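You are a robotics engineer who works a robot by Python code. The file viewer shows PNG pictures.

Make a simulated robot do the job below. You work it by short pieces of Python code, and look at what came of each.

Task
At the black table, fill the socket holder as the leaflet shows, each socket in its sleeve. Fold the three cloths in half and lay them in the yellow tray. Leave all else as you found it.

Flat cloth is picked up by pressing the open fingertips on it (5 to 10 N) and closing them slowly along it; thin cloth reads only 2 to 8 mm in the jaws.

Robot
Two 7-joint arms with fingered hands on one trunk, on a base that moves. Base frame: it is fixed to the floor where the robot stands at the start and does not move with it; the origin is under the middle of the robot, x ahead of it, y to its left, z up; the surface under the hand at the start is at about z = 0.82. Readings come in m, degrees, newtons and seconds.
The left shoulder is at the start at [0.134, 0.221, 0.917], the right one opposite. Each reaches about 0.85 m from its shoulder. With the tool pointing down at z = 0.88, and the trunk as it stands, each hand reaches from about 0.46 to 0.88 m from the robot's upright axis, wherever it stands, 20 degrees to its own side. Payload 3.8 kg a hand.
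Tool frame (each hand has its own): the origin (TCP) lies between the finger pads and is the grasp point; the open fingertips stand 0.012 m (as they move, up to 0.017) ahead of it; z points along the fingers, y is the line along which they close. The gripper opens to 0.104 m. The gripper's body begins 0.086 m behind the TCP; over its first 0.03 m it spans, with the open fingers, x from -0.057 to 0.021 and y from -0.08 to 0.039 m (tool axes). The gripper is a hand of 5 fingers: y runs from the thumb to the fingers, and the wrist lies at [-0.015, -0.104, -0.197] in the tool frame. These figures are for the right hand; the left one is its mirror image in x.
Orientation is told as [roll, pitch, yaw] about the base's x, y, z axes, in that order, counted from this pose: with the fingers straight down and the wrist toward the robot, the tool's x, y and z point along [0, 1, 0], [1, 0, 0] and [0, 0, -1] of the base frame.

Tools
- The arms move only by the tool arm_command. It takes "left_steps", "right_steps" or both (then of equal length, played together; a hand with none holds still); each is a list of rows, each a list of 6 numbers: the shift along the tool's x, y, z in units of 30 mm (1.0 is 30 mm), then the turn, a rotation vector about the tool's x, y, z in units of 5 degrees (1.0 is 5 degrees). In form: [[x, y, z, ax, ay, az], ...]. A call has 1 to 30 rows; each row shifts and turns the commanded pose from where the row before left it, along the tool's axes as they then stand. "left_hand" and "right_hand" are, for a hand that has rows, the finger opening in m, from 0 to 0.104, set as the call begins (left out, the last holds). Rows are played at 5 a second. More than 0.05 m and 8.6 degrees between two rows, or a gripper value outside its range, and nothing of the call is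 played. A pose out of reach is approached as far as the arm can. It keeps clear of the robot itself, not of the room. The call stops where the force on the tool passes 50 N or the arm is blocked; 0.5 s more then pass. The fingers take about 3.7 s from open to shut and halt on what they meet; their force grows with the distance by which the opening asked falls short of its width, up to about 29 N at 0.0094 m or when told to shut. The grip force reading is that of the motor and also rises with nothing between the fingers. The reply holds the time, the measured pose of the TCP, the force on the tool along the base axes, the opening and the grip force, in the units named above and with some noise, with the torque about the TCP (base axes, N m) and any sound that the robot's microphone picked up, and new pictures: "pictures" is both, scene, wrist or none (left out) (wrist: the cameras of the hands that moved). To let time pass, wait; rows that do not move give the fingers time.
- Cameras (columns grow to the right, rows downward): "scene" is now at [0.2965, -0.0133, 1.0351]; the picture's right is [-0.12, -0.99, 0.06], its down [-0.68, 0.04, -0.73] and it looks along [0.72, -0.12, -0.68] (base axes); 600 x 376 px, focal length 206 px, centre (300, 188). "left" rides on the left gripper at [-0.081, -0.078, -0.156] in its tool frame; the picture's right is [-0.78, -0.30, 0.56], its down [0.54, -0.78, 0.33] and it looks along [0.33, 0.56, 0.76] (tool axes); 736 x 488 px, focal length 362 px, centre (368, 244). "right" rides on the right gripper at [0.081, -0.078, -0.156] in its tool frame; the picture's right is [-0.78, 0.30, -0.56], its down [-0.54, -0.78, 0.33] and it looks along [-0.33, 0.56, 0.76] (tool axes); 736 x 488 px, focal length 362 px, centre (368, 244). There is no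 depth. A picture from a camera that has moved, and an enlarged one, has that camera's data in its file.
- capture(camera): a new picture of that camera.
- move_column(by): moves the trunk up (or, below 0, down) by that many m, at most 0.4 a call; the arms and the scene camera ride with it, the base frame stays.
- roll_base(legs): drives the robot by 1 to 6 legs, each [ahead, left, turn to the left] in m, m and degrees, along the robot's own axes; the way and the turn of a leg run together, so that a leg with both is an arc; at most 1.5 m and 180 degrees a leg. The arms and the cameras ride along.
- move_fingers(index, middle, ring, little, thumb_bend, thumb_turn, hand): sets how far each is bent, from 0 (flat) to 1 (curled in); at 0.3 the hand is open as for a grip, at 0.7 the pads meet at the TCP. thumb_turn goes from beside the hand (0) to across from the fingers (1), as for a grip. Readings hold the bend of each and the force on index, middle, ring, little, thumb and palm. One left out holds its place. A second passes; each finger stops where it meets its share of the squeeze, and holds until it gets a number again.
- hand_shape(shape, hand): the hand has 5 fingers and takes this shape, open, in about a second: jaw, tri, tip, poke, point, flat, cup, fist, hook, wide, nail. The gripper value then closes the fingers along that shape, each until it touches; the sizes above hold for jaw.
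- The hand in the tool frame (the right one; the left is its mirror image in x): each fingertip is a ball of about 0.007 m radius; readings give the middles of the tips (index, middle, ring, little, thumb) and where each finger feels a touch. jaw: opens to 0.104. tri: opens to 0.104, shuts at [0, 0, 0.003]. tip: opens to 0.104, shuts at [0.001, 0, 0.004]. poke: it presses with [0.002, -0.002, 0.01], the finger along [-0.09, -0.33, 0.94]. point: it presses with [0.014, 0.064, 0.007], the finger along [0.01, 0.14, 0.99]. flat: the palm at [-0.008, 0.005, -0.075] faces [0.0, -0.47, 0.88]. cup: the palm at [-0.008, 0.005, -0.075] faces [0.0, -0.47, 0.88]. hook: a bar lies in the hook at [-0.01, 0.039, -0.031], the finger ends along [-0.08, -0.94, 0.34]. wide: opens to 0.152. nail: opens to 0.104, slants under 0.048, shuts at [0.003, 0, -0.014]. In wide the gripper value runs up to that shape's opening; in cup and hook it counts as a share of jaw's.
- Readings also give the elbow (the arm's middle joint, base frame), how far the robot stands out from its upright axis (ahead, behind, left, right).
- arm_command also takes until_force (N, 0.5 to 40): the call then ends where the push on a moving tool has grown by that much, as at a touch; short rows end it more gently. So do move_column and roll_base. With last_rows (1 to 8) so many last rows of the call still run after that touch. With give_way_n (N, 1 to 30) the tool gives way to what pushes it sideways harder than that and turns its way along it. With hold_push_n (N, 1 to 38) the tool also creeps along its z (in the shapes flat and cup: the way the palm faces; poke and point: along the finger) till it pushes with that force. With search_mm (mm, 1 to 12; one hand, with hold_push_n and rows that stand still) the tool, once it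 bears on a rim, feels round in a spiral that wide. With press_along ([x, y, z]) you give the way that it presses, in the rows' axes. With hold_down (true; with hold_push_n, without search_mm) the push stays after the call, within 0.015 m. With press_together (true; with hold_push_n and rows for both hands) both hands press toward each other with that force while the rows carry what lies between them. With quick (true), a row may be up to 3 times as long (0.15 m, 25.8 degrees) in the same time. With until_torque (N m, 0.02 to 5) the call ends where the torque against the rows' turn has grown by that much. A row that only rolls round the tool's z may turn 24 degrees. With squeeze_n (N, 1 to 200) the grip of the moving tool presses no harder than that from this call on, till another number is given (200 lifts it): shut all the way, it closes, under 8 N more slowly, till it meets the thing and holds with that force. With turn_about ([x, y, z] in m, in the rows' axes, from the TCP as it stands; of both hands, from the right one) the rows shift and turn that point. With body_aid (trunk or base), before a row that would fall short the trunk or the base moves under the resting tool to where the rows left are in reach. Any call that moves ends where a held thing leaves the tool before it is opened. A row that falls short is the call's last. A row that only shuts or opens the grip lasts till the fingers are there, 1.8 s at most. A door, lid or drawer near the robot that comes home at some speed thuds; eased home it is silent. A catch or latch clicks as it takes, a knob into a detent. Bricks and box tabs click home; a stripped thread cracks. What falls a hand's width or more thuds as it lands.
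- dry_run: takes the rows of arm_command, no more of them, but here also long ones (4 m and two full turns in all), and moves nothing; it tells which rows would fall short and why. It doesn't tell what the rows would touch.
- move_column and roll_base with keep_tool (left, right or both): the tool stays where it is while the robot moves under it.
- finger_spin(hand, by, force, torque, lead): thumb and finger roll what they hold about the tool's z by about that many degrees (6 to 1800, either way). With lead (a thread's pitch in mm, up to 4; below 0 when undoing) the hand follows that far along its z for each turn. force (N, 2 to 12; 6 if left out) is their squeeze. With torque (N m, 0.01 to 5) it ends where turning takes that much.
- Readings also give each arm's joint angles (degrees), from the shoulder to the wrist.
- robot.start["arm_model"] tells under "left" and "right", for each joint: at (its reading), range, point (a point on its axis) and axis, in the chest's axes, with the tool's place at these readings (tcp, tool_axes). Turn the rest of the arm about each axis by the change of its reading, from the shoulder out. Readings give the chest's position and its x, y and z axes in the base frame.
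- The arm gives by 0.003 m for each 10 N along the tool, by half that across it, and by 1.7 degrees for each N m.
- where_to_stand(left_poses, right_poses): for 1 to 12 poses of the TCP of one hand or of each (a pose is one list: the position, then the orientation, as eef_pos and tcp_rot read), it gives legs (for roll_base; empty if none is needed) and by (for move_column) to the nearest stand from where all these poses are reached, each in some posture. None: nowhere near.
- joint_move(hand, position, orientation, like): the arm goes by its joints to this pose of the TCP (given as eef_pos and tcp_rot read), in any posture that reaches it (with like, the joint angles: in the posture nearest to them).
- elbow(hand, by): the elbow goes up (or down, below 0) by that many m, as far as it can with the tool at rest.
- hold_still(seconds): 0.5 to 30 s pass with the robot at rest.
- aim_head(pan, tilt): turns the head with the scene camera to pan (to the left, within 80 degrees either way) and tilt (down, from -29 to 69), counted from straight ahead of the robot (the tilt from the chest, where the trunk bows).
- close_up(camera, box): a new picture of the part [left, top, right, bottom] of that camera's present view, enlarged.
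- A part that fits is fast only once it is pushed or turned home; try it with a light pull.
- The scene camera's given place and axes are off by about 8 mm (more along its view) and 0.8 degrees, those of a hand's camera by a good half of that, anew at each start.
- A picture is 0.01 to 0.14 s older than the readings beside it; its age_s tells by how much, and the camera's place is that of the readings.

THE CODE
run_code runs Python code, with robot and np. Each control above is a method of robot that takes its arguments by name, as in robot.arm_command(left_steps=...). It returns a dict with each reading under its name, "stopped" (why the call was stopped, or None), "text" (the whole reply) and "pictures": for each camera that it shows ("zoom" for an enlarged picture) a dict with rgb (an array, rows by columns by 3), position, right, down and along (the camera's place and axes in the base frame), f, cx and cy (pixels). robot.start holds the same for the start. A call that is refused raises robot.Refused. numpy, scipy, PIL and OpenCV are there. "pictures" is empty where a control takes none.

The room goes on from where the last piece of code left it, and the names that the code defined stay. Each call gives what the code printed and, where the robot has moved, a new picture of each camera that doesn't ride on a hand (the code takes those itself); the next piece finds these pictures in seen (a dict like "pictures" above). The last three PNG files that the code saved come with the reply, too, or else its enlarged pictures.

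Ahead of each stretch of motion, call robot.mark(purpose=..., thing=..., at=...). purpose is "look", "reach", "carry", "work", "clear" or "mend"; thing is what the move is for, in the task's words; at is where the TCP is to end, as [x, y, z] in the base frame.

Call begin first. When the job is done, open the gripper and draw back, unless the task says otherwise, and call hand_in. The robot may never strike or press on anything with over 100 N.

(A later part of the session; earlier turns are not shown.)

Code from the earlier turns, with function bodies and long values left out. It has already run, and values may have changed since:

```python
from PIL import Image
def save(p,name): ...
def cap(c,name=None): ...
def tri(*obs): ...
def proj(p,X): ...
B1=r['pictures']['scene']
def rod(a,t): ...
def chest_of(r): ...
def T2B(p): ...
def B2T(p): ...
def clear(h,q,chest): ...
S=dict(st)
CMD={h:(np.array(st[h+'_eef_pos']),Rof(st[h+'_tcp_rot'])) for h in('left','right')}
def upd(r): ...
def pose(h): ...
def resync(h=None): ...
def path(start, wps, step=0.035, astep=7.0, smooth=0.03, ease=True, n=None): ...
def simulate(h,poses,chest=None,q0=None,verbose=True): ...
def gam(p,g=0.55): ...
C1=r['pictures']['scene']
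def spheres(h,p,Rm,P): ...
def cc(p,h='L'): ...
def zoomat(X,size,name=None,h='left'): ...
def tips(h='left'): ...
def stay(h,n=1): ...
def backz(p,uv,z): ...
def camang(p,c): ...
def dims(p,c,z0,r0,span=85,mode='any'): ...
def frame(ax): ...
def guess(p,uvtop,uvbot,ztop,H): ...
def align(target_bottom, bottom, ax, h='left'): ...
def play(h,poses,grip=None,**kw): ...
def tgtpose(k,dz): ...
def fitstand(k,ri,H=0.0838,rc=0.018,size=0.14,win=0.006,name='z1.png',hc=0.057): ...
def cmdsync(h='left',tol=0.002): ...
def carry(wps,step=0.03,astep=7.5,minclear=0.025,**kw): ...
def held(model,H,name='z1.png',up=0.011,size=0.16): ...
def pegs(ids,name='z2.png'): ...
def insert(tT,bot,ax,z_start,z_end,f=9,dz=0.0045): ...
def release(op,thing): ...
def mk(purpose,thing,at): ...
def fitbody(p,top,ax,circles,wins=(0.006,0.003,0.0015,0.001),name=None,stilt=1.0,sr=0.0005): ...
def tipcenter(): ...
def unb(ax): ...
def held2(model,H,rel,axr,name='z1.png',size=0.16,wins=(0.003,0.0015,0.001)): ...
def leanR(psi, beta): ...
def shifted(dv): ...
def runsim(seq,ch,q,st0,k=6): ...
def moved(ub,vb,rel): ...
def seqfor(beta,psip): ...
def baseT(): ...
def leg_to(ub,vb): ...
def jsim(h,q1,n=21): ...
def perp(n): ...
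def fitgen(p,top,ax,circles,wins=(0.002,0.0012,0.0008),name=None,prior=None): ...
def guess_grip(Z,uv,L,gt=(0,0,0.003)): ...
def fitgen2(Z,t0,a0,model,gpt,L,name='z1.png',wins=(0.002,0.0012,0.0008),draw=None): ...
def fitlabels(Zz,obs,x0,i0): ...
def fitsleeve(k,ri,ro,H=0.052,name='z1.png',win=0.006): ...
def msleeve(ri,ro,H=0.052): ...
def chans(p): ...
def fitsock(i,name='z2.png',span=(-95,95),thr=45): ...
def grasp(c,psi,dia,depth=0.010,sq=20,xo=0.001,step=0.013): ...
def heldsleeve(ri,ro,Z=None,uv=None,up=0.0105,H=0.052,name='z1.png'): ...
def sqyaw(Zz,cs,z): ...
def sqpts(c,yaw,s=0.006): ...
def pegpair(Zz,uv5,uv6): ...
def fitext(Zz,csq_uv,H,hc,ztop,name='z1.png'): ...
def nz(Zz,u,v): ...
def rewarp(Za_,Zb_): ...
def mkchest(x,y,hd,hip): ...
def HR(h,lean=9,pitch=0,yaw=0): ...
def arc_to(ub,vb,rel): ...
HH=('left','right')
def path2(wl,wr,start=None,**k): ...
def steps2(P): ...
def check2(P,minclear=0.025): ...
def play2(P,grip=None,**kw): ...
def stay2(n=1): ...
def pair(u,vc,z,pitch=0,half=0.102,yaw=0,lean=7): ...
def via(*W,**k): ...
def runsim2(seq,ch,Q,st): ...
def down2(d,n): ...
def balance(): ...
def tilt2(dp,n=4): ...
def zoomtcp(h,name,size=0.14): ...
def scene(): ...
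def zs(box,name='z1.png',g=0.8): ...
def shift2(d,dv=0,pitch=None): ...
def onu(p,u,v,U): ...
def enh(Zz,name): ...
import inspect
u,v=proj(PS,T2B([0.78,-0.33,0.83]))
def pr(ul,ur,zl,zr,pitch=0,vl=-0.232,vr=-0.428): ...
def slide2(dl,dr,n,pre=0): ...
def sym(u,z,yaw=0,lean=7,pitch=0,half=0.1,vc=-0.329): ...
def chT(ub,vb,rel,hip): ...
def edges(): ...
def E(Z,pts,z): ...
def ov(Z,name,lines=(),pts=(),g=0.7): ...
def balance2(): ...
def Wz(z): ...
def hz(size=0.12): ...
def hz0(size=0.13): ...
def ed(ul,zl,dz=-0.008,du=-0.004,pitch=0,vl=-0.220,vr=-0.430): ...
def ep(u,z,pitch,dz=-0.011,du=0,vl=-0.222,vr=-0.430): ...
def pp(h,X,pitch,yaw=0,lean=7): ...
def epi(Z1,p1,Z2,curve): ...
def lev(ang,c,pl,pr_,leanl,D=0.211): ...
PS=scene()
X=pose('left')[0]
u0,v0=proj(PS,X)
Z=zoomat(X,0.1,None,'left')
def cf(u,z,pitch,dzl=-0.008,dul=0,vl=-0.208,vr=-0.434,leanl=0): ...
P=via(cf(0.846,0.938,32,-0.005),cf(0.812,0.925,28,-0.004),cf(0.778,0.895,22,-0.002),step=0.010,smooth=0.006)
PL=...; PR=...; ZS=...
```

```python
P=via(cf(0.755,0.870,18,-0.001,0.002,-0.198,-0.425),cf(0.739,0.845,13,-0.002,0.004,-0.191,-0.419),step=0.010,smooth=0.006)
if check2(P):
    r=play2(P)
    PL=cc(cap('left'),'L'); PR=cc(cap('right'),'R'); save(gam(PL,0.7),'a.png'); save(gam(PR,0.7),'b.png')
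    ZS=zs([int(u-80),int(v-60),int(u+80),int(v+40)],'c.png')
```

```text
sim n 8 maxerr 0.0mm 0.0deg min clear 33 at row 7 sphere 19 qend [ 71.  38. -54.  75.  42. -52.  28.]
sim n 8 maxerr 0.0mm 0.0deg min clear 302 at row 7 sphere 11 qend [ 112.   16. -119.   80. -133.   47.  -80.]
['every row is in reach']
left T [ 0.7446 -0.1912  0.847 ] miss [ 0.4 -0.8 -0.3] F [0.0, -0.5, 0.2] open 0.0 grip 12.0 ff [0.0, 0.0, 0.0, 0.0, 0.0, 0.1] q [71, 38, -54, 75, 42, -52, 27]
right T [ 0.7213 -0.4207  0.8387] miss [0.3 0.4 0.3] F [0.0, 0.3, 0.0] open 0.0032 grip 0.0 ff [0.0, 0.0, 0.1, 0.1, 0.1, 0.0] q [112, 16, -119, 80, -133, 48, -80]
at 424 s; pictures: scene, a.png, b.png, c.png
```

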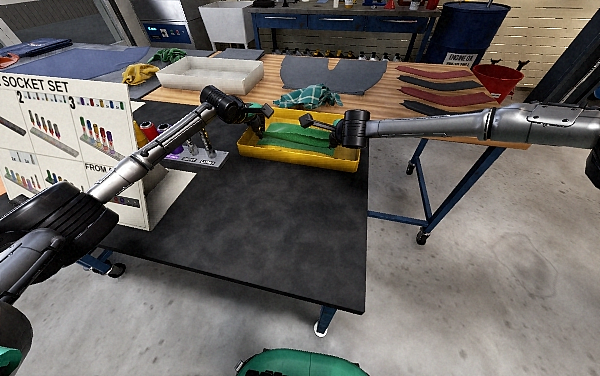

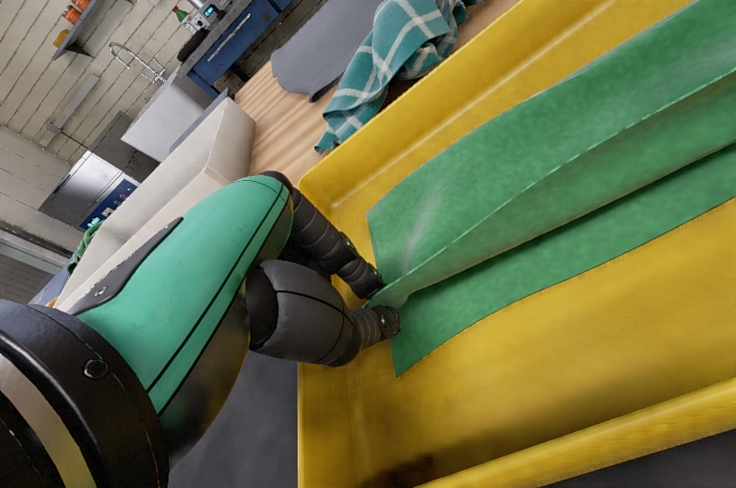

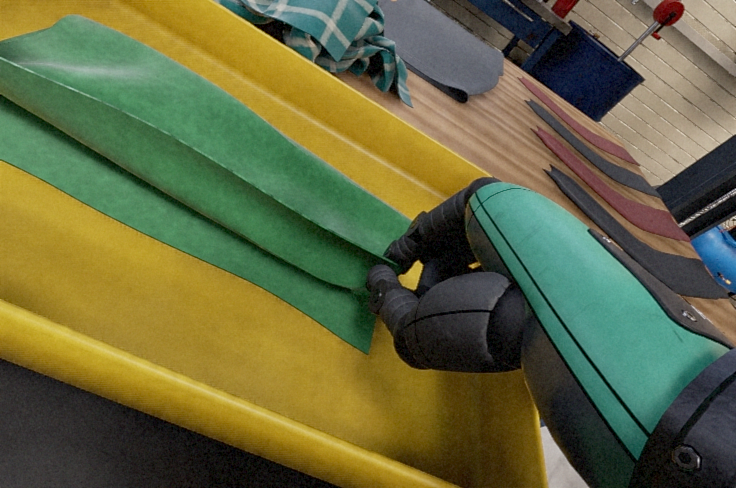

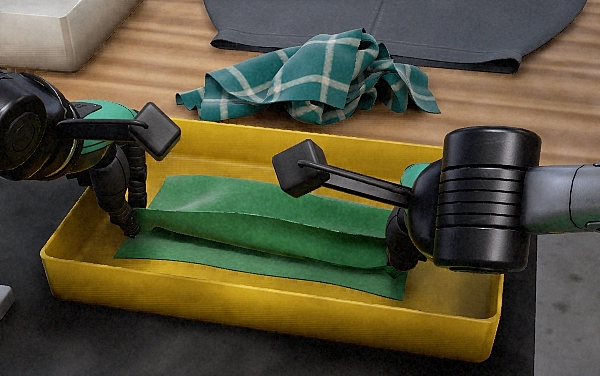

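```python
print('lower corners',E(ZS,[(112,257),(404,301)],0.823),E(PL,[(396,377)],0.823),E(PR,[(368,353)],0.823))
print('crease L',[np.round(B2T(tri((ZS,166,176),(PL,367,213),(PR,68,15))[0]),4)],E(PL,[(367,213)],0.825),E(PR,[(412,219)],0.825))
edgeR=[(0,58),(60,85),(130,118),(200,152),(270,198),(330,232),(395,264)]
botR=[(0,95),(100,150),(200,212),(290,262),(350,290)]
for p in [(200,213),(260,216),(330,232)]: print('top edge',epi(ZS,p,PR,edgeR))
for p in [(200,238),(260,250),(330,263)]: print('valley',epi(ZS,p,PR,botR))
```

```text
lower corners [[0.7193, -0.1745], [0.7102, -0.4301]] [[0.7157, -0.1791]] [[0.7129, -0.429]]
crease L [array([ 0.8265, -0.1926,  0.8389])] [[0.8468, -0.1868]] [[0.832, -0.4403]]
top edge (0.0, array([ 0.7387, -0.253 ,  0.8647]), array([46., 78.]))
top edge (0.0001, array([ 0.7367, -0.3051,  0.8698]), array([171., 138.]))
top edge (0.0001, array([ 0.7484, -0.3614,  0.8541]), array([293., 211.]))
valley (0.0001, array([ 0.7457, -0.2479,  0.8346]), array([ 55., 125.]))
valley (0.0002, array([ 0.7425, -0.3025,  0.8319]), array([166., 191.]))
valley (0.0002, array([ 0.7395, -0.3634,  0.8294]), array([274., 253.]))
at 424 s; pictures: none, as the robot has not moved
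```

```python
mk('clear','green cloth',T2B([0.71,-0.31,0.90]))
for h in HH: cmdsync(h,0.001)
def tc(ul,ur,z,pitch): return {'left':(T2B([ul,-0.191,z]),HR('left',2,pitch,0)),'right':(T2B([ur,-0.4207,z-0.003]),HR('right',9,pitch,0))}
P1=via(tc(0.728,0.716,0.849,8),tc(0.714,0.711,0.858,4),tc(0.712,0.710,0.90,4),step=0.010,smooth=0.005)
P={h:[CMD[h]]*4+P1[h] for h in HH}
if check2(P):
    r=play2(P,grip=0.025)
    PL=cc(cap('left'),'L'); PR=cc(cap('right'),'R'); save(gam(PL,0.7),'a.png'); save(gam(PR,0.7),'b.png')
    ZS=zs([int(u-80),int(v-60),int(u+80),int(v+40)],'c.png')
```

```text
sim n 13 maxerr 0.1mm 0.0deg min clear 31 at row 5 sphere 19 qend [ 77.  40. -52.  78.  52. -68.  24.]
sim n 13 maxerr 0.0mm 0.0deg min clear 291 at row 12 sphere 11 qend [ 117.   17. -114.   77. -111.   52.  -98.]
['every row is in reach']
left T [ 0.7116 -0.1905  0.9004] miss [-0.3  0.6  0.4] F [0.1, 0.0, 0.3] open 0.0254 grip 0.1 ff [0.0, 0.1, 0.0, 0.0, 0.0, 0.0] q [78, 40, -53, 79, 52, -67, 25]
right T [ 0.7109 -0.4216  0.8971] miss [ 0.8 -1.   0.1] F [0.1, -0.3, -0.1] open 0.0246 grip 0.1 ff [0.1, 0.0, 0.1, 0.1, 0.1, 0.0] q [117, 17, -114, 78, -111, 52, -98]
at 428 s; pictures: scene, a.png, b.png, c.png
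```

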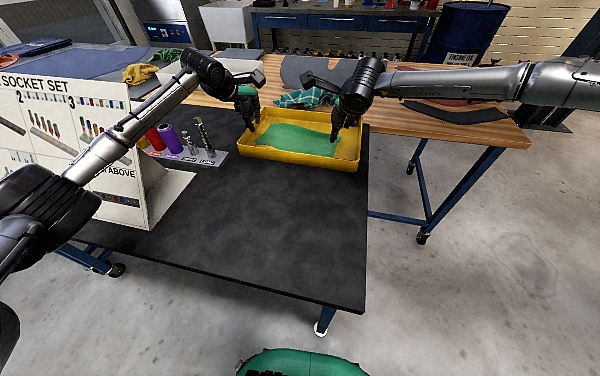

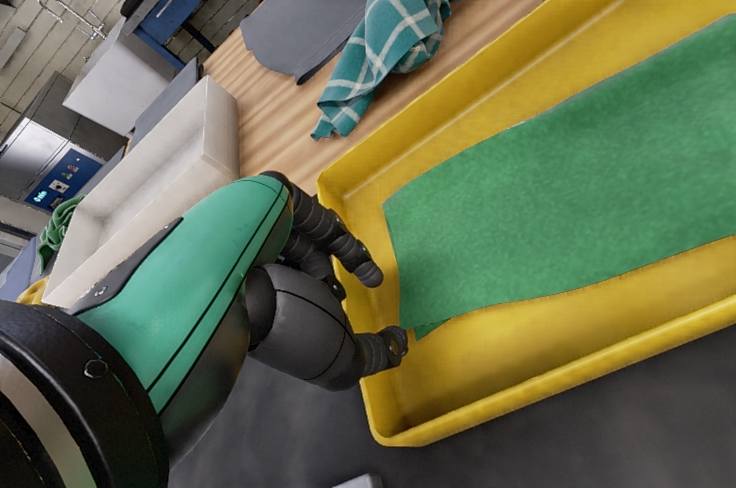

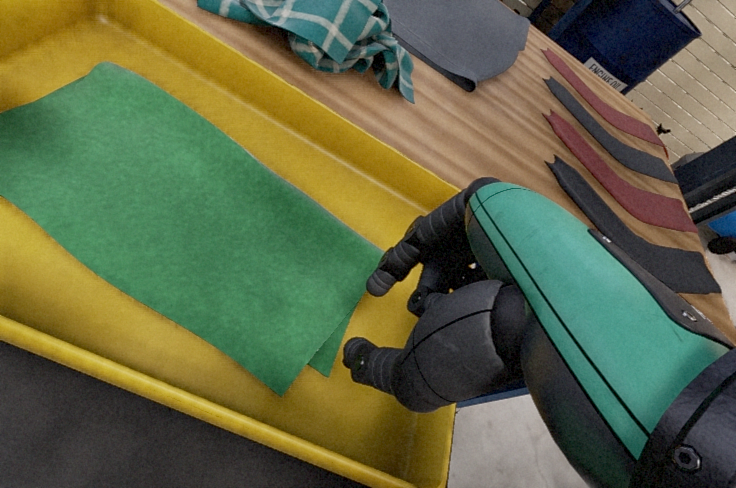

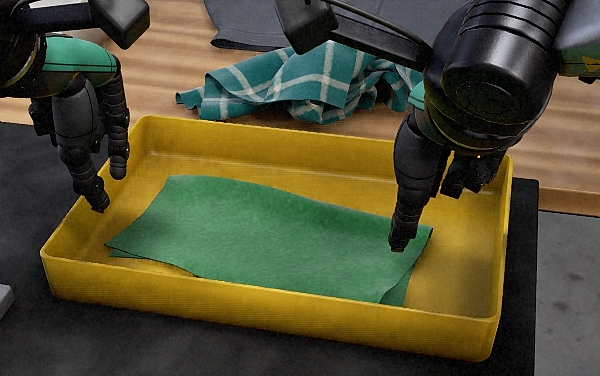

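```python
print('R up',E(PR,[(281,395)],0.825),'R lo',E(PR,[(328,376)],0.823),'mid',E(PR,[(100,278),(190,330)],0.824))
print('L up',E(ZS,[(104,244)],0.825),'L lo',E(ZS,[(108,256)],0.823),E(PL,[(417,340)],0.823))
print('crease',E(PL,[(383,204),(500,132)],0.828),E(PR,[(386,252)],0.825),E(ZS,[(433,228)],0.825))
```

```text
R up [[0.6782, -0.4061]] R lo [[0.7001, -0.4303]] mid [[0.6977, -0.2861], [0.6915, -0.3422]]
L up [[0.7324, -0.1623]] L lo [[0.719, -0.1709]] [[0.7172, -0.1742]]
crease [[0.8431, -0.1904], [0.8334, -0.3023]] [[0.8118, -0.4425]] [[0.8131, -0.4433]]
at 428 s; pictures: none, as the robot has not moved
```

```python
mk('mend','green cloth',T2B([0.703,-0.421,0.835]))
h='right'
r=upd(robot.hand_shape(shape='poke',hand=h)); resync(h); print(S['right_fingertips'])
Z=zoomat(T2B([0.69,-0.41,0.825]),0.13,None,'right'); ov(Z,'a.png',[],[([0.686,-0.399,0.824],'red'),([0.703,-0.421,0.824],'blue')],0.7)
ZS=zs([int(u-80),int(v-60),int(u+80),int(v+40)],'c.png')
```

```text
[[0.0026, -0.0059, 0.001], [-0.0096, -0.0031, -0.042], [-0.0247, -0.0071, -0.0485], [-0.0377, -0.008, -0.0562], [0.0164, 0.004, -0.0365]]
at 430 s; pictures: scene, a.png, c.png
```

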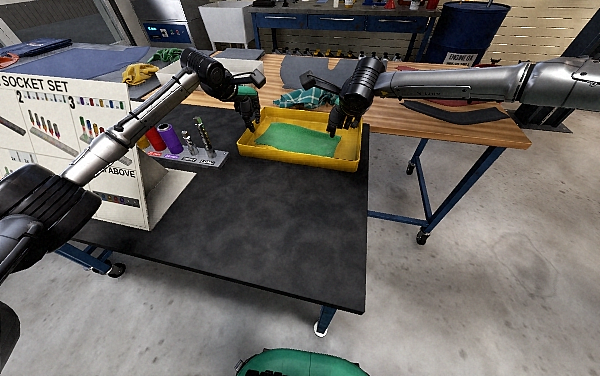

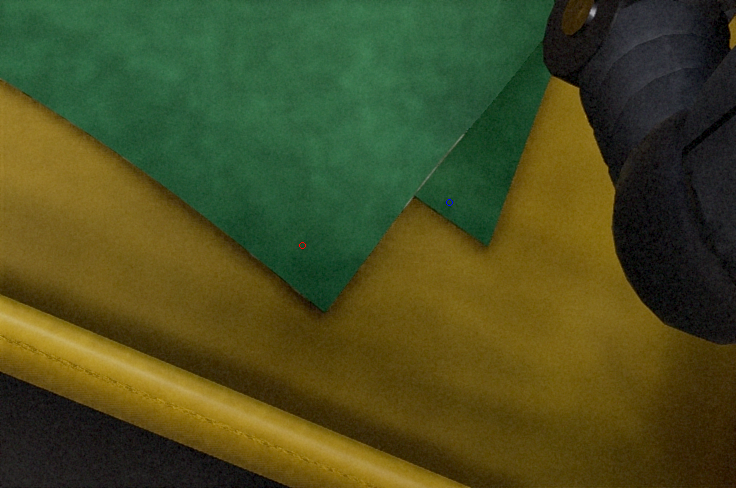

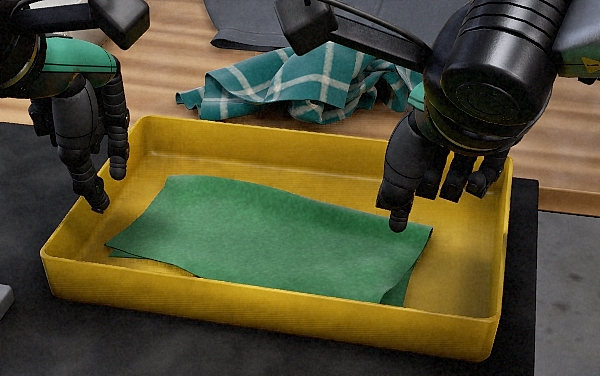

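```python
cmdsync(h,0.001); FT=np.array([0.0026,-0.0059,0.001]); Rp=HR(h,7,-10,0)
def pk(X): return (T2B(X)-Rp@FT,Rp)
poses=path(CMD[h],[pk([0.689,-0.399,0.868]),pk([0.686,-0.398,0.842])],step=0.02,smooth=0.008)
simulate(h,poses); r=play(h,poses)
r=play(h,path(CMD[h],[pk([0.686,-0.398,0.828])],step=0.003,ease=False),until_force=1.5); print(r['stopped'],B2T(tips(h)[0]),S['right_wrist_force'],S['right_finger forces'])
Z=zoomat(T2B([0.69,-0.41,0.825]),0.13,None,'right'); save(gam(Z,0.7),'a.png')
```

```text
sim n 5 maxerr 0.0mm 0.0deg min clear 280 at row 2 sphere 11 qend [ 109.    9. -111.   62.  -96.   58. -112.]
stopped in row 5 (right hand): the force on the tool changed by as much as was asked; the commanded pose now lies on the row's line, as far along as the tool got [ 0.6915 -0.3991  0.8321] [0.2, 0.0, 0.4] [0.0, 0.1, 0.0, 0.1, 0.0, 0.1]
at 433 s; pictures: scene, a.png
```

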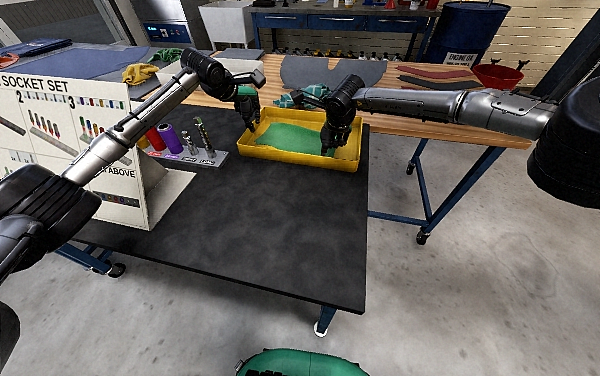

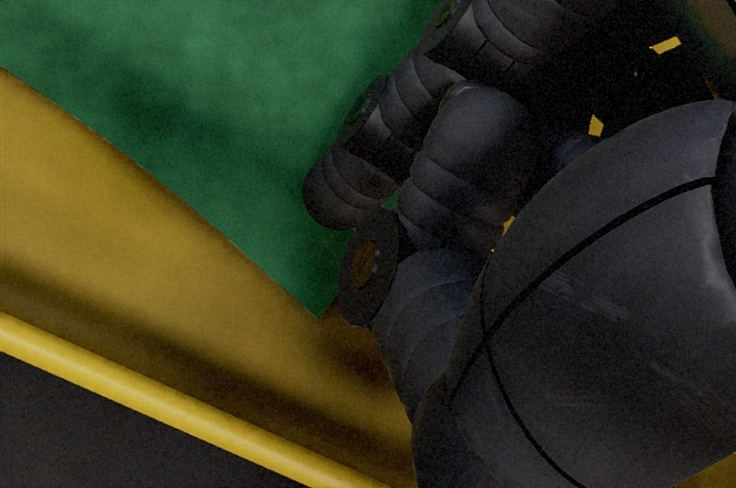

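```python
cmdsync(h,0.0005); FT=np.array(S['right_fingertips'][0]); print(FT)
pts=[[0.689,-0.399,0.835],[0.685,-0.399,0.834],[0.685,-0.399,0.8305],[0.685,-0.399,0.8303]]+[[0.685+0.019*t**1.3,-0.399-0.021*t,0.8303] for t in (0.15,0.35,0.55,0.75,0.92,1,1)]
r=play(h,[pk(x) for x in pts]); print(r['stopped'],B2T(tips(h)[0]),S['right_wrist_force'],S['right_finger forces'])
Z=zoomat(T2B([0.71,-0.41,0.825]),0.16,None,'right'); save(gam(Z,0.7),'a.png')
ZS=zs([int(u-80),int(v-60),int(u+80),int(v+40)],'c.png')
```

```text
cmd offset [ 0.      0.0008 -0.0009]
[0.0017 0.0002 0.0033]
None [ 0.7047 -0.42    0.8314] [-0.3, 0.1, 2.2] [0.1, 0.0, 0.0, 0.0, 0.0, 0.0]
at 436 s; pictures: scene, a.png, c.png
```

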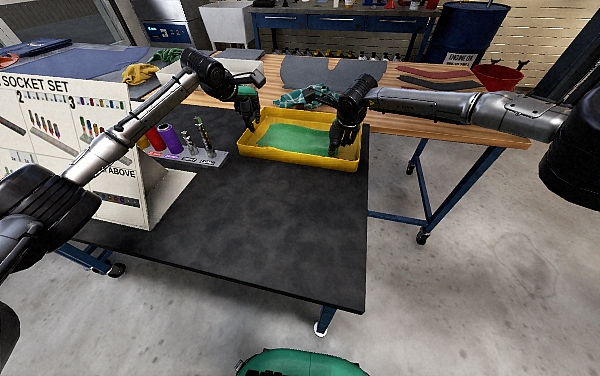

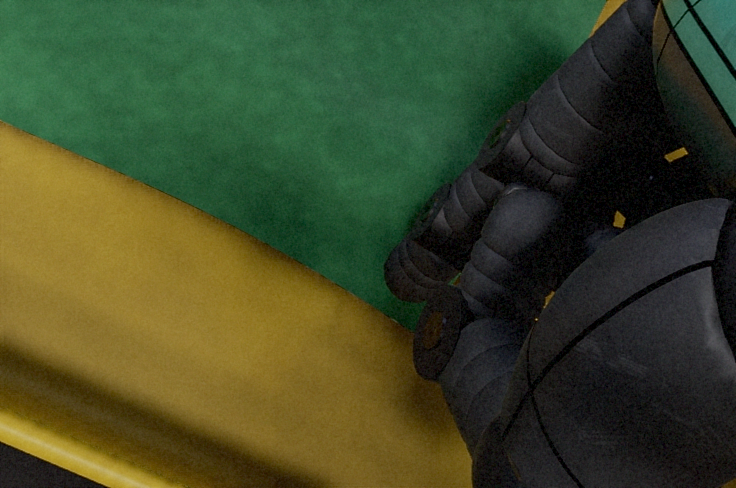

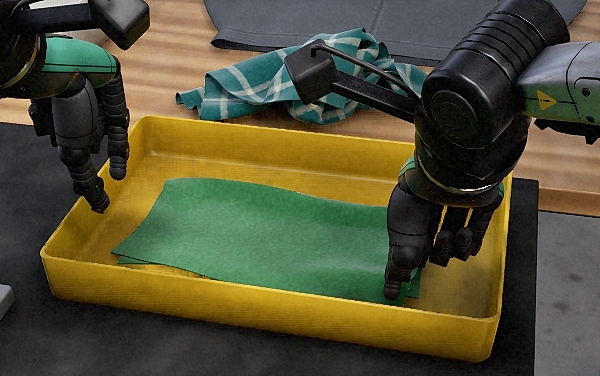

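```python
mk('clear','green cloth',T2B([0.69,-0.42,0.93]))
cmdsync(h,0.0005)
poses=path(CMD[h],[pk([0.7047,-0.42,0.855]),(T2B([0.69,-0.425,0.93]),HR(h,7,5,0))],step=0.025,smooth=0.01)
r=play(h,poses)
PL=cc(cap('left'),'L'); PR=cc(cap('right'),'R'); save(gam(PL,0.7),'a.png'); save(gam(PR,0.7),'b.png')
ZS=zs([int(u-80),int(v-60),int(u+80),int(v+40)],'c.png')
```

```text
cmd offset [-0.0005  0.0006 -0.0011]
at 437 s; pictures: scene, a.png, b.png, c.png
```

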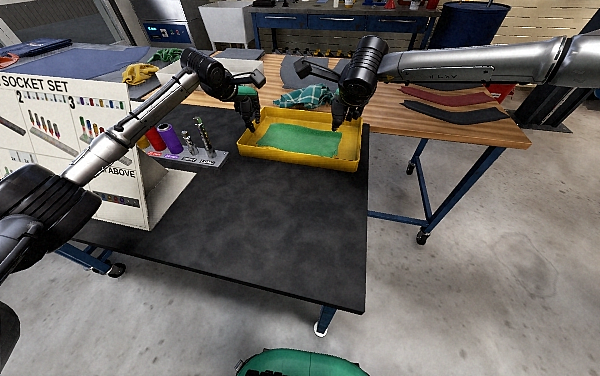

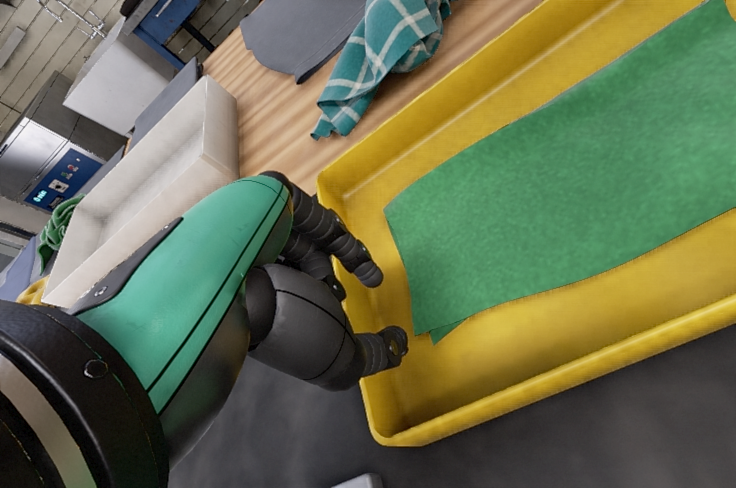

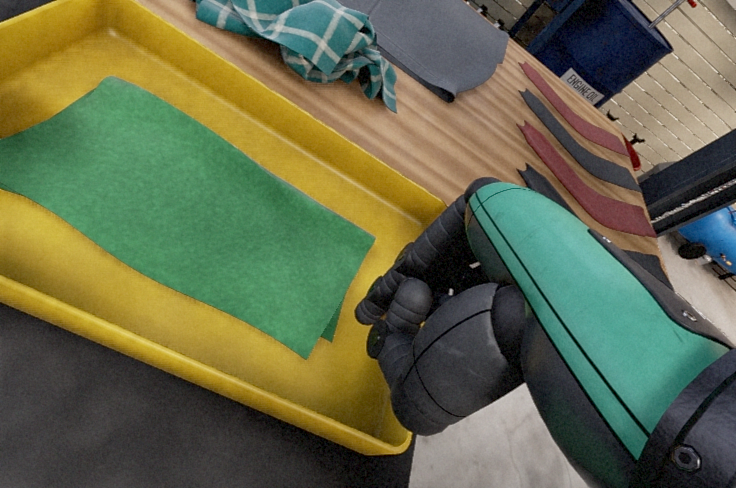

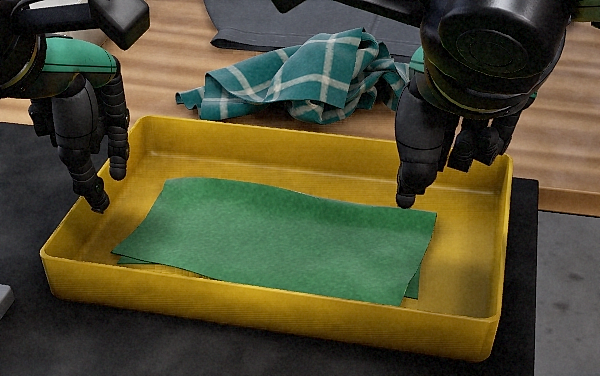

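```python
print('R up',E(PR,[(306,359)],0.825),'R lo',E(PR,[(332,342)],0.823),'crease',E(PR,[(376,238)],0.825))
print('L up',E(PL,[(415,335)],0.825),'L lo',E(PL,[(433,345)],0.823),'crease',E(PL,[(384,208)],0.826))
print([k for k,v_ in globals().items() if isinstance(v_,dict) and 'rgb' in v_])
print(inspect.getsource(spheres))
print(S['stands out'],S['chest position'],baseT())
```

```text
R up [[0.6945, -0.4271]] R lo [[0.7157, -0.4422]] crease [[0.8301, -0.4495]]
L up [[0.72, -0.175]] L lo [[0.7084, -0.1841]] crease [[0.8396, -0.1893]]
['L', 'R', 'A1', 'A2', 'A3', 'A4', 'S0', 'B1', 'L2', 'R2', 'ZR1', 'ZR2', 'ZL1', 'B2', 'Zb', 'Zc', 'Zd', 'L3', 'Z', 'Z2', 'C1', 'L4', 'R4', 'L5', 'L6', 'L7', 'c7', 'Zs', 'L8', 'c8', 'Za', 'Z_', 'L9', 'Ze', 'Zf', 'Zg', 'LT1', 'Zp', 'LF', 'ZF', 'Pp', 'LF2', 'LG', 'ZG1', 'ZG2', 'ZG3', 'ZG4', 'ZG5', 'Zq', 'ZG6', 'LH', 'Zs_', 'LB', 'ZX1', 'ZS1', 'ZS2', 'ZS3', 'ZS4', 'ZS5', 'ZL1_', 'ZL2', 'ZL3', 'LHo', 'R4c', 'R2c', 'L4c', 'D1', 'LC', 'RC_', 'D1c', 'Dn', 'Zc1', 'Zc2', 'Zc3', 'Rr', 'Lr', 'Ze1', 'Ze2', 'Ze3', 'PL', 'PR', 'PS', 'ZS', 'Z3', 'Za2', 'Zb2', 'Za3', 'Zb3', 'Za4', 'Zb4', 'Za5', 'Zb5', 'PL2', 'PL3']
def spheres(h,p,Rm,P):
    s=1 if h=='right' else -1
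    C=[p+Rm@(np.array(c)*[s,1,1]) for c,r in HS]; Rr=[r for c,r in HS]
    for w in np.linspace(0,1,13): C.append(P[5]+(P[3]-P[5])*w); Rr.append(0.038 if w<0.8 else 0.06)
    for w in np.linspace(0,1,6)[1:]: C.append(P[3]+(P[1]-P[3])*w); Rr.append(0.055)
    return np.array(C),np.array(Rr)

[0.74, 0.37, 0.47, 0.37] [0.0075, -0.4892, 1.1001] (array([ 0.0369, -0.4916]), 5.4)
at 437 s; pictures: none, as the robot has not moved
```

```python
for k in ['A1','A2','A3','A4','S0','B1','B2','C1','D1','Dn','LF','LG','LH','LB','LT1']:
    p=globals()[k]; print(k,np.asarray(p['rgb']).shape,B2T(p['position']),B2T(p['along']),round(p['f']))
im=Image.new('RGB',(1200,1128))
for i,k in enumerate(['A1','A2','A3','A4','B1','C1']):
    im.paste(Image.fromarray(np.asarray(globals()[k]['rgb'])).resize((600,376)),((i%2)*600,(i//2)*376))
im.save('a.png')
```

```text
A1 (376, 600, 3) [ 0.2883 -0.0317  1.0599] [ 0.6911 -0.5573 -0.4603] 206
A2 (376, 600, 3) [0.3078 0.0375 1.0772] [ 0.9421  0.1154 -0.3151] 206
A3 (376, 600, 3) [0.2663 0.1055 1.0624] [ 0.4792  0.7621 -0.4355] 206
A4 (376, 600, 3) [0.2983 0.0578 1.0536] [ 0.7949  0.3056 -0.5241] 206
S0 (376, 600, 3) [0.296  0.0224 1.0351] [ 0.7328 -0.0359 -0.6795] 206
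B1 (376, 600, 3) [0.0944 0.0116 1.4422] [ 0.6918  0.0845 -0.7172] 206
B2 (376, 600, 3) [0.0691 0.0085 1.4143] [ 0.3897  0.0476 -0.9197] 206
C1 (376, 600, 3) [ 0.2133 -0.0781  1.3838] [ 0.3794  0.0055 -0.9252] 206
D1 (376, 600, 3) [ 0.2161 -0.4563  1.2153] [ 0.6497  0.1773 -0.7392] 206
Dn (376, 600, 3) [ 0.2103 -0.4492  1.2249] [ 0.6484  0.1662 -0.7429] 206
LF (488, 736, 3) [0.6    0.3044 1.2783] [ 0.636   0.1851 -0.7492] 362
LG (488, 736, 3) [0.6393 0.5932 1.0968] [ 0.1043 -0.8746 -0.4736] 362
LH (488, 736, 3) [0.5261 0.3131 1.3084] [ 0.6548 -0.0966 -0.7496] 362
LB (488, 736, 3) [0.7884 0.1274 1.0638] [ 0.626   0.2235 -0.7472] 362
LT1 (488, 736, 3) [ 0.6613 -0.0598  1.0951] [ 0.5523 -0.3702 -0.747 ] 362
at 437 s; pictures: a.png
```

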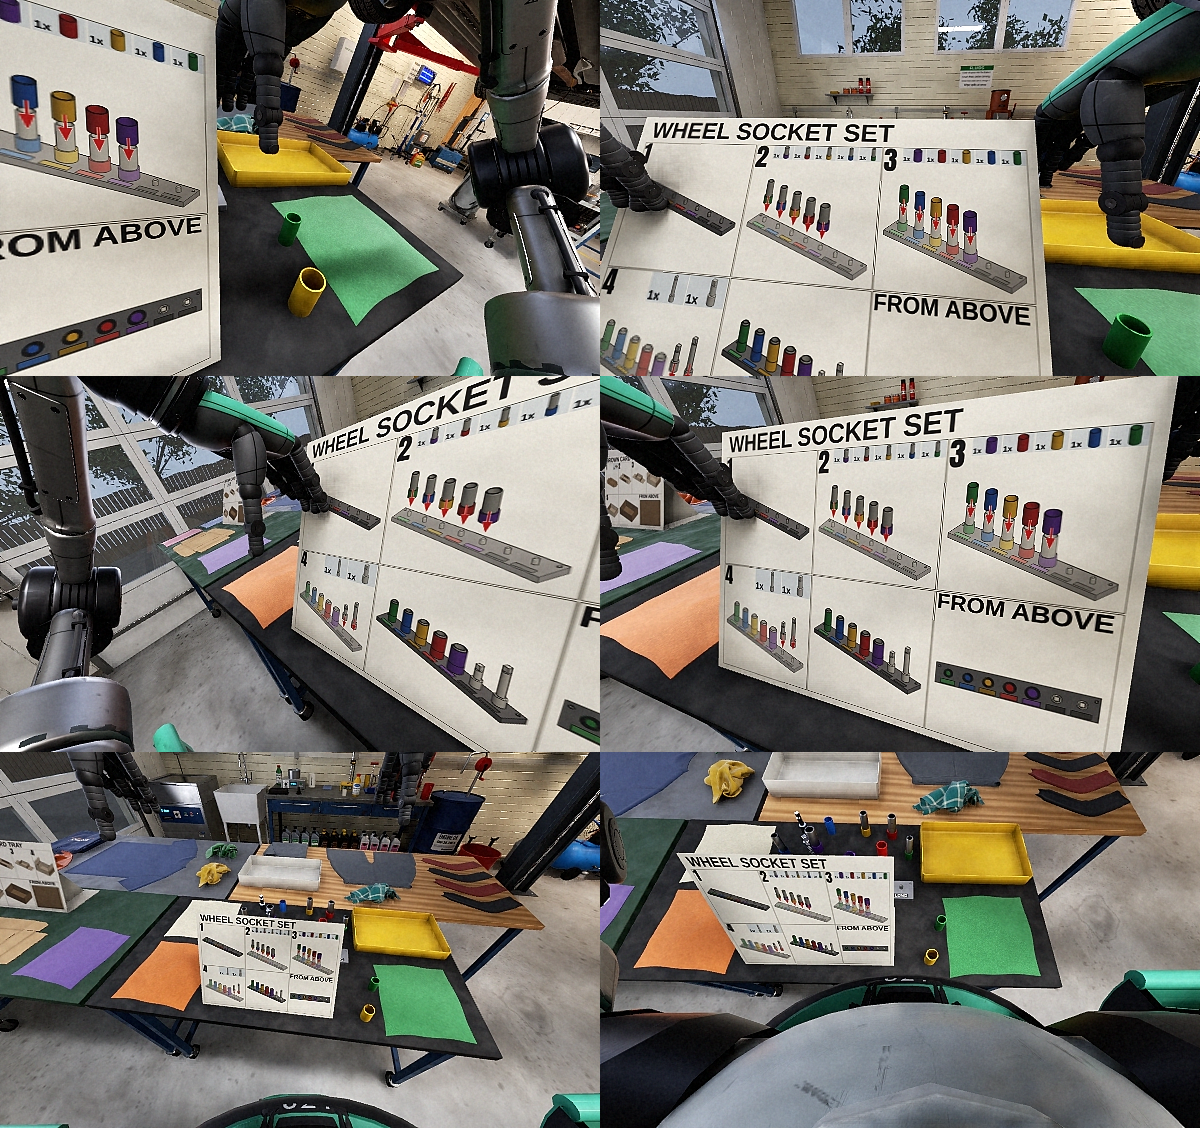

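```python
B1c=cc(B1,'S'); print(E(B1c,[(111,246),(188,262),(150,185),(167,183),(190,147)],0.817)); C1c=cc(C1,'S'); print(E(C1c,[(35,200),(123,212),(75,139),(108,72),(176,73)],0.817))
def two(u,z,vl,vr,ll=7,lr=7,pitch=0,yaw=0,du=0):
    return {'left':(T2B([u+du,vl,z]),HR('left',ll,pitch,yaw)),'right':(T2B([u-du,vr,z]),HR('right',lr,pitch,yaw))}
def carry2(ub,vb,rel,ahead=0.50,z=1.02,pitch=10,half=0.10,ll=7,lr=7):
    c=np.array([ub,vb,0])+rod([0,0,1],np.radians(rel))@[ahead,0,0]
    return two(c[0],z,c[1]+half*np.cos(np.radians(rel)),c[1]-half*np.cos(np.radians(rel)),ll,lr,pitch,rel,-half*np.sin(np.radians(rel)))
Q0={h:np.array(S[h+'_joint angles']) for h in HH}; ch=chest_of(S)
Qc=runsim2([[carry2(0.037,-0.4916,5.4)]],ch,Q0,CMD)
for ub,vb,rel in [(-0.12,0.55,0),(-0.12,0.62,0),(-0.12,0.68,0),(-0.12,0.70,-10)]:
  for ll,lr in [(7,7),(20,-6)]:
    print('orange',ub,vb,rel,ll,lr)
    runsim2([[two(0.44,0.93,0.635,0.437,ll,lr),two(0.465,0.83,0.632,0.435,ll,lr)],[two(0.45,1.0,0.635,0.437,ll,lr)]],chT(ub,vb,rel,0.82),Qc,carry2(ub,vb,rel))
```

```text
[[0.3536, 0.6804], [0.331, 0.3993], [0.6363, 0.7267], [0.6564, 0.6613], [0.9227, 0.6907]]
[[0.3999, 0.6992], [0.3665, 0.4329], [0.6122, 0.6711], [0.9205, 0.6718], [0.9199, 0.41]]
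 | e0 c44/18 sw-25 [80, 44, -49, 128, 49, -98, 66] | e0 c288/11 sw17 [141, 55, -111, 129, -111, 67, -97]
orange -0.12 0.55 0 7 7
 | e0 c188/11 sw-26 [68, 37, -61, 103, 38, -76, 59] | e0 c-4/6 sw21 [117, 42, -121, 104, -121, 48, -98]
 | e0 c191/11 sw-28 [83, 34, -52, 105, 52, -95, 57] | e0 c-4/6 sw18 [134, 45, -112, 107, -98, 62, -113]
orange -0.12 0.55 0 20 -6
 | e0 c227/11 sw-28 [60, 41, -54, 104, 44, -65, 59] | e0 c19/6 sw25 [120, 33, -123, 102, -121, 59, -99]
 | e0 c229/11 sw-31 [77, 40, -46, 108, 57, -85, 59] | e0 c18/6 sw23 [136, 37, -113, 104, -101, 71, -114]
orange -0.12 0.62 0 7 7
 | e0 c188/11 sw-27 [71, 26, -66, 97, 34, -79, 65] | e0 c-4/6 sw19 [119, 53, -123, 106, -119, 44, -109]
 | e0 c191/11 sw-28 [86, 23, -56, 100, 47, -97, 61] | e0 c-4/6 sw13 [136, 56, -114, 108, -97, 61, -122]
orange -0.12 0.62 0 20 -6
 | e0 c227/11 sw-31 [64, 31, -59, 100, 38, -68, 66] | e0 c19/6 sw23 [121, 45, -125, 105, -123, 55, -107]
 | e0 c229/11 sw-32 [80, 29, -51, 104, 51, -88, 65] | e0 c18/6 sw19 [138, 48, -116, 107, -102, 69, -121]
orange -0.12 0.68 0 7 7
 | e0 c188/11 sw-27 [74, 16, -69, 90, 32, -80, 68] | e0 c-4/6 sw18 [120, 61, -124, 105, -115, 41, -120]
 | e0 c191/11 sw-28 [89, 14, -59, 93, 44, -97, 64] | e0 c-4/6 sw9 [137, 64, -116, 107, -95, 60, -132]
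orange -0.12 0.68 0 20 -6
 | e0 c227/11 sw-32 [68, 22, -63, 95, 34, -70, 70] | e0 c19/6 sw21 [122, 54, -126, 106, -123, 52, -115]
 | e0 c229/11 sw-32 [83, 19, -54, 99, 47, -89, 69] | e0 c18/6 sw14 [139, 57, -118, 108, -102, 68, -130]
orange -0.12 0.7 -10 7 7
 | e0 c188/11 sw-27 [71, 27, -66, 98, 31, -84, 73] | e0 c-4/6 sw20 [115, 45, -120, 94, -106, 37, -127]
 | e0 c191/11 sw-28 [86, 24, -56, 101, 44, -102, 69] | e0 c-4/6 sw14 [131, 49, -112, 97, -89, 55, -138]
orange -0.12 0.7 -10 20 -6
 | e0 c227/11 sw-30 [64, 33, -60, 103, 32, -73, 76] | e0 c19/6 sw24 [118, 40, -122, 96, -117, 47, -120]
 | e0 c229/11 sw-31 [80, 30, -51, 107, 46, -93, 74] | e0 c18/6 sw19 [134, 43, -115, 98, -97, 62, -135]
at 437 s; pictures: none, as the robot has not moved
```

```python
for ub,vb,rel in [(0.03,0.62,0),(0.03,0.70,0),(0.05,0.70,0),(0.03,0.75,-8),(0.05,0.78,-10)]:
  for ll,lr,yaw in [(22,-9,0),(22,-9,-15)]:
    print('white',ub,vb,rel,ll,lr,yaw)
    du=0
    runsim2([[two(0.62,1.0,0.67,0.475,ll,lr,10,yaw),two(0.76,0.90,0.645,0.445,ll,lr,3,yaw),two(0.775,0.83,0.64,0.44,ll,lr,0,yaw)],[two(0.75,1.0,0.65,0.45,ll,lr,10,yaw)]],chT(ub,vb,rel,0.82),Qc,carry2(ub,vb,rel))
```

```text
white 0.03 0.62 0 22 -9 0
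 | e0 c259/11 sw-37 [79, 9, -55, 46, 51, -53, 36] | e0 c-16/20 sw25 [107, 19, -117, 52, -102, 48, -138]
 | e0 c274/11 sw-35 [85, 20, -52, 73, 47, -65, 47] | e0 c-13/20 sw24 [127, 29, -116, 75, -108, 57, -128]
white 0.03 0.62 0 22 -9 -15
 | e0 c285/11 sw-41 [83, 4, -50, 29, 67, -53, 5] | e0 c7/20 sw26 [106, 14, -118, 46, -105, 57, -124]
 | e0 c297/11 sw-38 [86, 19, -49, 64, 63, -63, 24] | e0 c7/20 sw27 [126, 23, -117, 70, -109, 67, -115]
white 0.03 0.7 0 22 -9 0
 | e0 c259/11 sw-38 [84, -5, -57, 31, 48, -49, 38] | e0 c7/20 sw25 [108, 28, -118, 54, -99, 44, -146]
 | e0 c274/11 sw-34 [89, 9, -56, 64, 43, -65, 53] | e0 c8/20 sw21 [128, 39, -117, 76, -106, 53, -136]
white 0.03 0.7 0 22 -9 -15
 | e9 c284/11 sw-43 [89, -11, -50, 11, 66, -47, 4] | e0 c27/20 sw26 [107, 23, -118, 50, -104, 53, -129]
 | e2 c297/11 sw-37 [89, 9, -52, 57, 58, -60, 29] | e0 c27/20 sw24 [128, 33, -118, 73, -110, 63, -120]
white 0.05 0.7 0 22 -9 0
 | e0 c259/11 sw-36 [80, 1, -59, 45, 45, -53, 46] | e0 c-4/20 sw25 [110, 32, -120, 63, -103, 45, -140]
 | e0 c274/11 sw-33 [87, 12, -56, 72, 42, -67, 56] | e0 c-2/20 sw20 [130, 42, -118, 83, -108, 54, -133]
white 0.05 0.7 0 22 -9 -15
 | e0 c285/11 sw-40 [83, -3, -54, 32, 61, -51, 16] | e0 c15/20 sw26 [110, 28, -120, 60, -107, 53, -123]
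 | e0 c297/11 sw-36 [87, 12, -53, 66, 56, -62, 34] | e0 c15/20 sw23 [130, 36, -119, 80, -112, 65, -117]
white 0.03 0.75 -8 22 -9 0
 | e0 c259/11 sw-36 [81, 4, -58, 42, 43, -52, 50] | e0 c37/18 sw20 [101, 13, -111, 30, -89, 44, -167]
 | e0 c274/11 sw-33 [87, 15, -55, 70, 39, -68, 59] | e0 c38/19 sw21 [123, 29, -114, 64, -99, 48, -148]
white 0.03 0.75 -8 22 -9 -15
 | e0 c284/11 sw-40 [84, 0, -53, 29, 59, -49, 19] | e0 c60/19 sw21 [99, 6, -112, 22, -96, 50, -150]
 | e0 c297/11 sw-36 [87, 15, -52, 65, 53, -62, 37] | e0 c61/19 sw24 [123, 24, -116, 61, -106, 58, -130]
white 0.05 0.78 -10 22 -9 0
 | e0 c259/11 sw-35 [79, 7, -59, 51, 39, -56, 58] | e0 c41/19 sw21 [102, 17, -112, 37, -89, 43, -166]
 | e0 c274/11 sw-32 [87, 15, -56, 74, 36, -71, 64] | e0 c40/19 sw20 [124, 32, -114, 67, -98, 47, -149]
white 0.05 0.78 -10 22 -9 -15
 | e0 c284/11 sw-38 [80, 5, -55, 42, 54, -52, 31] | e0 c62/19 sw23 [102, 13, -114, 34, -98, 49, -146]
 | e0 c297/11 sw-35 [86, 17, -53, 71, 49, -64, 44] | e0 c62/19 sw24 [124, 27, -116, 65, -106, 57, -130]
at 437 s; pictures: none, as the robot has not moved
```

```python
mk('reach','orange cloth',T2B([0.465,0.53,0.83]))
r=upd(robot.hand_shape(shape='tip',hand='right')); resync()
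(ub,vb),rel=baseT()
P=via(carry2(ub,vb,rel),step=0.035)
if check2(P): r=play2(P,grip=0.05)
def drivecheck(wps):
    (u0,v0),r0=baseT(); Q={h:np.array(S[h+'_joint angles']) for h in HH}; c0=chest_of(S); hipg=0.82; a=np.array([u0,v0,r0])
    for w in wps:
        w=np.array(w,float); m={h:1 for h in HH}
        for t in np.linspace(0,1,25):
            x=a+(w-a)*t
            for h in HH: m[h]=min(m[h],clear(h,Q[h],chT(*x,hipg))[0])
        print(w,{h:round(m[h]*1000) for h in HH}); a=w
drivecheck([(-0.12,-0.33,0),(-0.12,0.58,0)]); print(S['stands out'],[B2T(S[h+'_elbow']) for h in HH])
```

```text
sim n 9 maxerr 0.0mm 0.0deg min clear 44 at row 0 sphere 18 qend [ 80.  44. -49. 128.  49. -98.  66.]
sim n 9 maxerr 0.0mm 0.0deg min clear 288 at row 0 sphere 11 qend [ 141.   55. -111.  129. -111.   67.  -97.]
['every row is in reach']
left T [ 0.5241 -0.3444  1.0199] miss [-1.1  0.7 -0.1] F [0.3, -0.4, 0.4] open 0.0483 grip 0.1 ff [0.0, 0.0, 0.1, 0.0, 0.1, 0.0] q [80, 44, -48, 129, 49, -98, 66]
right T [ 0.5438 -0.5444  1.0203] miss [-0.3 -0.2  0.3] F [0.1, 0.0, -0.3] open 0.0497 grip 0.0 ff [0.1, 0.0, 0.1, 0.1, 0.0, 0.0] q [142, 55, -112, 130, -111, 67, -96]
[-0.12 -0.33  0.  ] {'left': 121, 'right': 373}
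[-0.12  0.58  0.  ] {'left': 54, 'right': 55}
[0.55, 0.37, 0.48, 0.51] [array([ 0.2805, -0.0539,  1.0259]), array([ 0.302 , -0.9062,  1.206 ])]
at 440 s; pictures: scene
```

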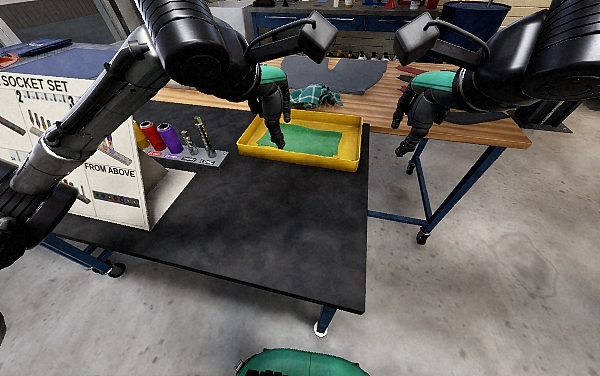

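```python
legs=[arc_to(-0.125,-0.33,0),[0,0.90,0]]; print(legs)
r=upd(robot.roll_base(legs=legs)); resync(); print(r['stopped'],baseT(),[l for l in r['text'].split('\n') if ':' not in l or 'sound' in l or 'stop' in l])
PS=scene(); save(gam(PS,0.8),'a.png')
PL=cc(cap('left'),'L'); PR=cc(cap('right'),'R'); save(gam(PL,0.8),'b.png'); save(gam(PR,0.8),'c.png')
```

```text
[[-0.1542, 0.1691, -5.4], [0, 0.9, 0]]
None (array([-0.1369,  0.5722]), 0.8000000000000007) ['stops so far: 1']
at 447 s; pictures: scene, a.png, b.png, c.png
```

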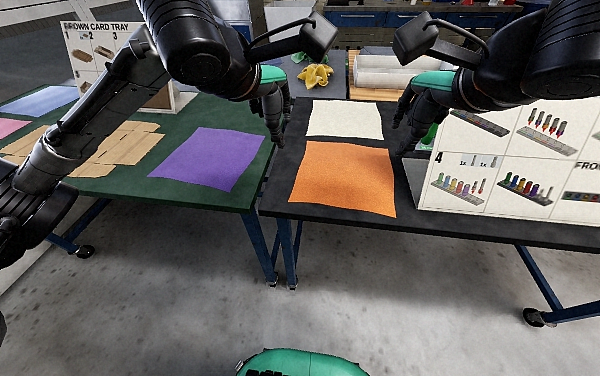

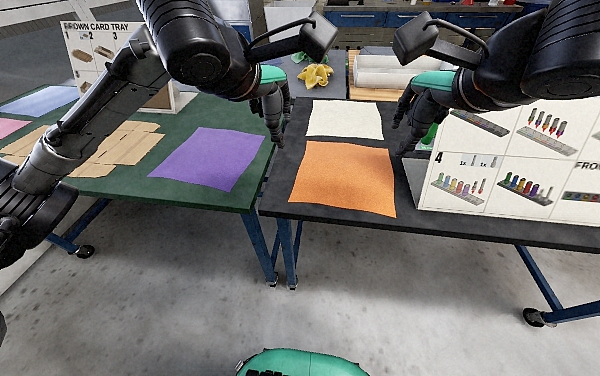

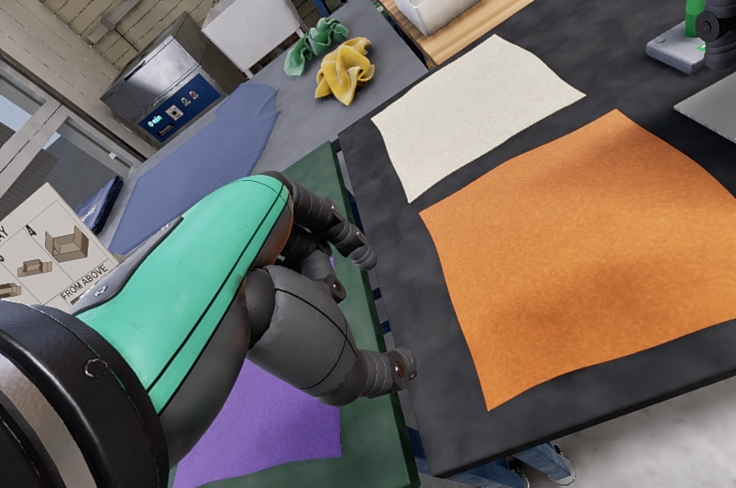

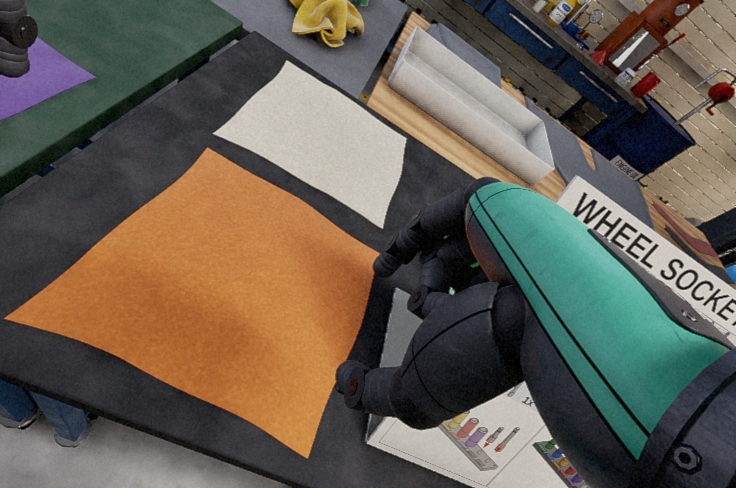

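```python
ZO=zs([270,85,430,225],'a.png',1.0)
import matplotlib; matplotlib.use('Agg')
```

```text
Traceback (most recent call last):
  File "code202", line 3, in <module>
    import matplotlib; matplotlib.use('Agg')
    ^^^^^^^^^^^^^^^^^
ModuleNotFoundError: No module named 'matplotlib'
at 447 s; pictures: a.png
```

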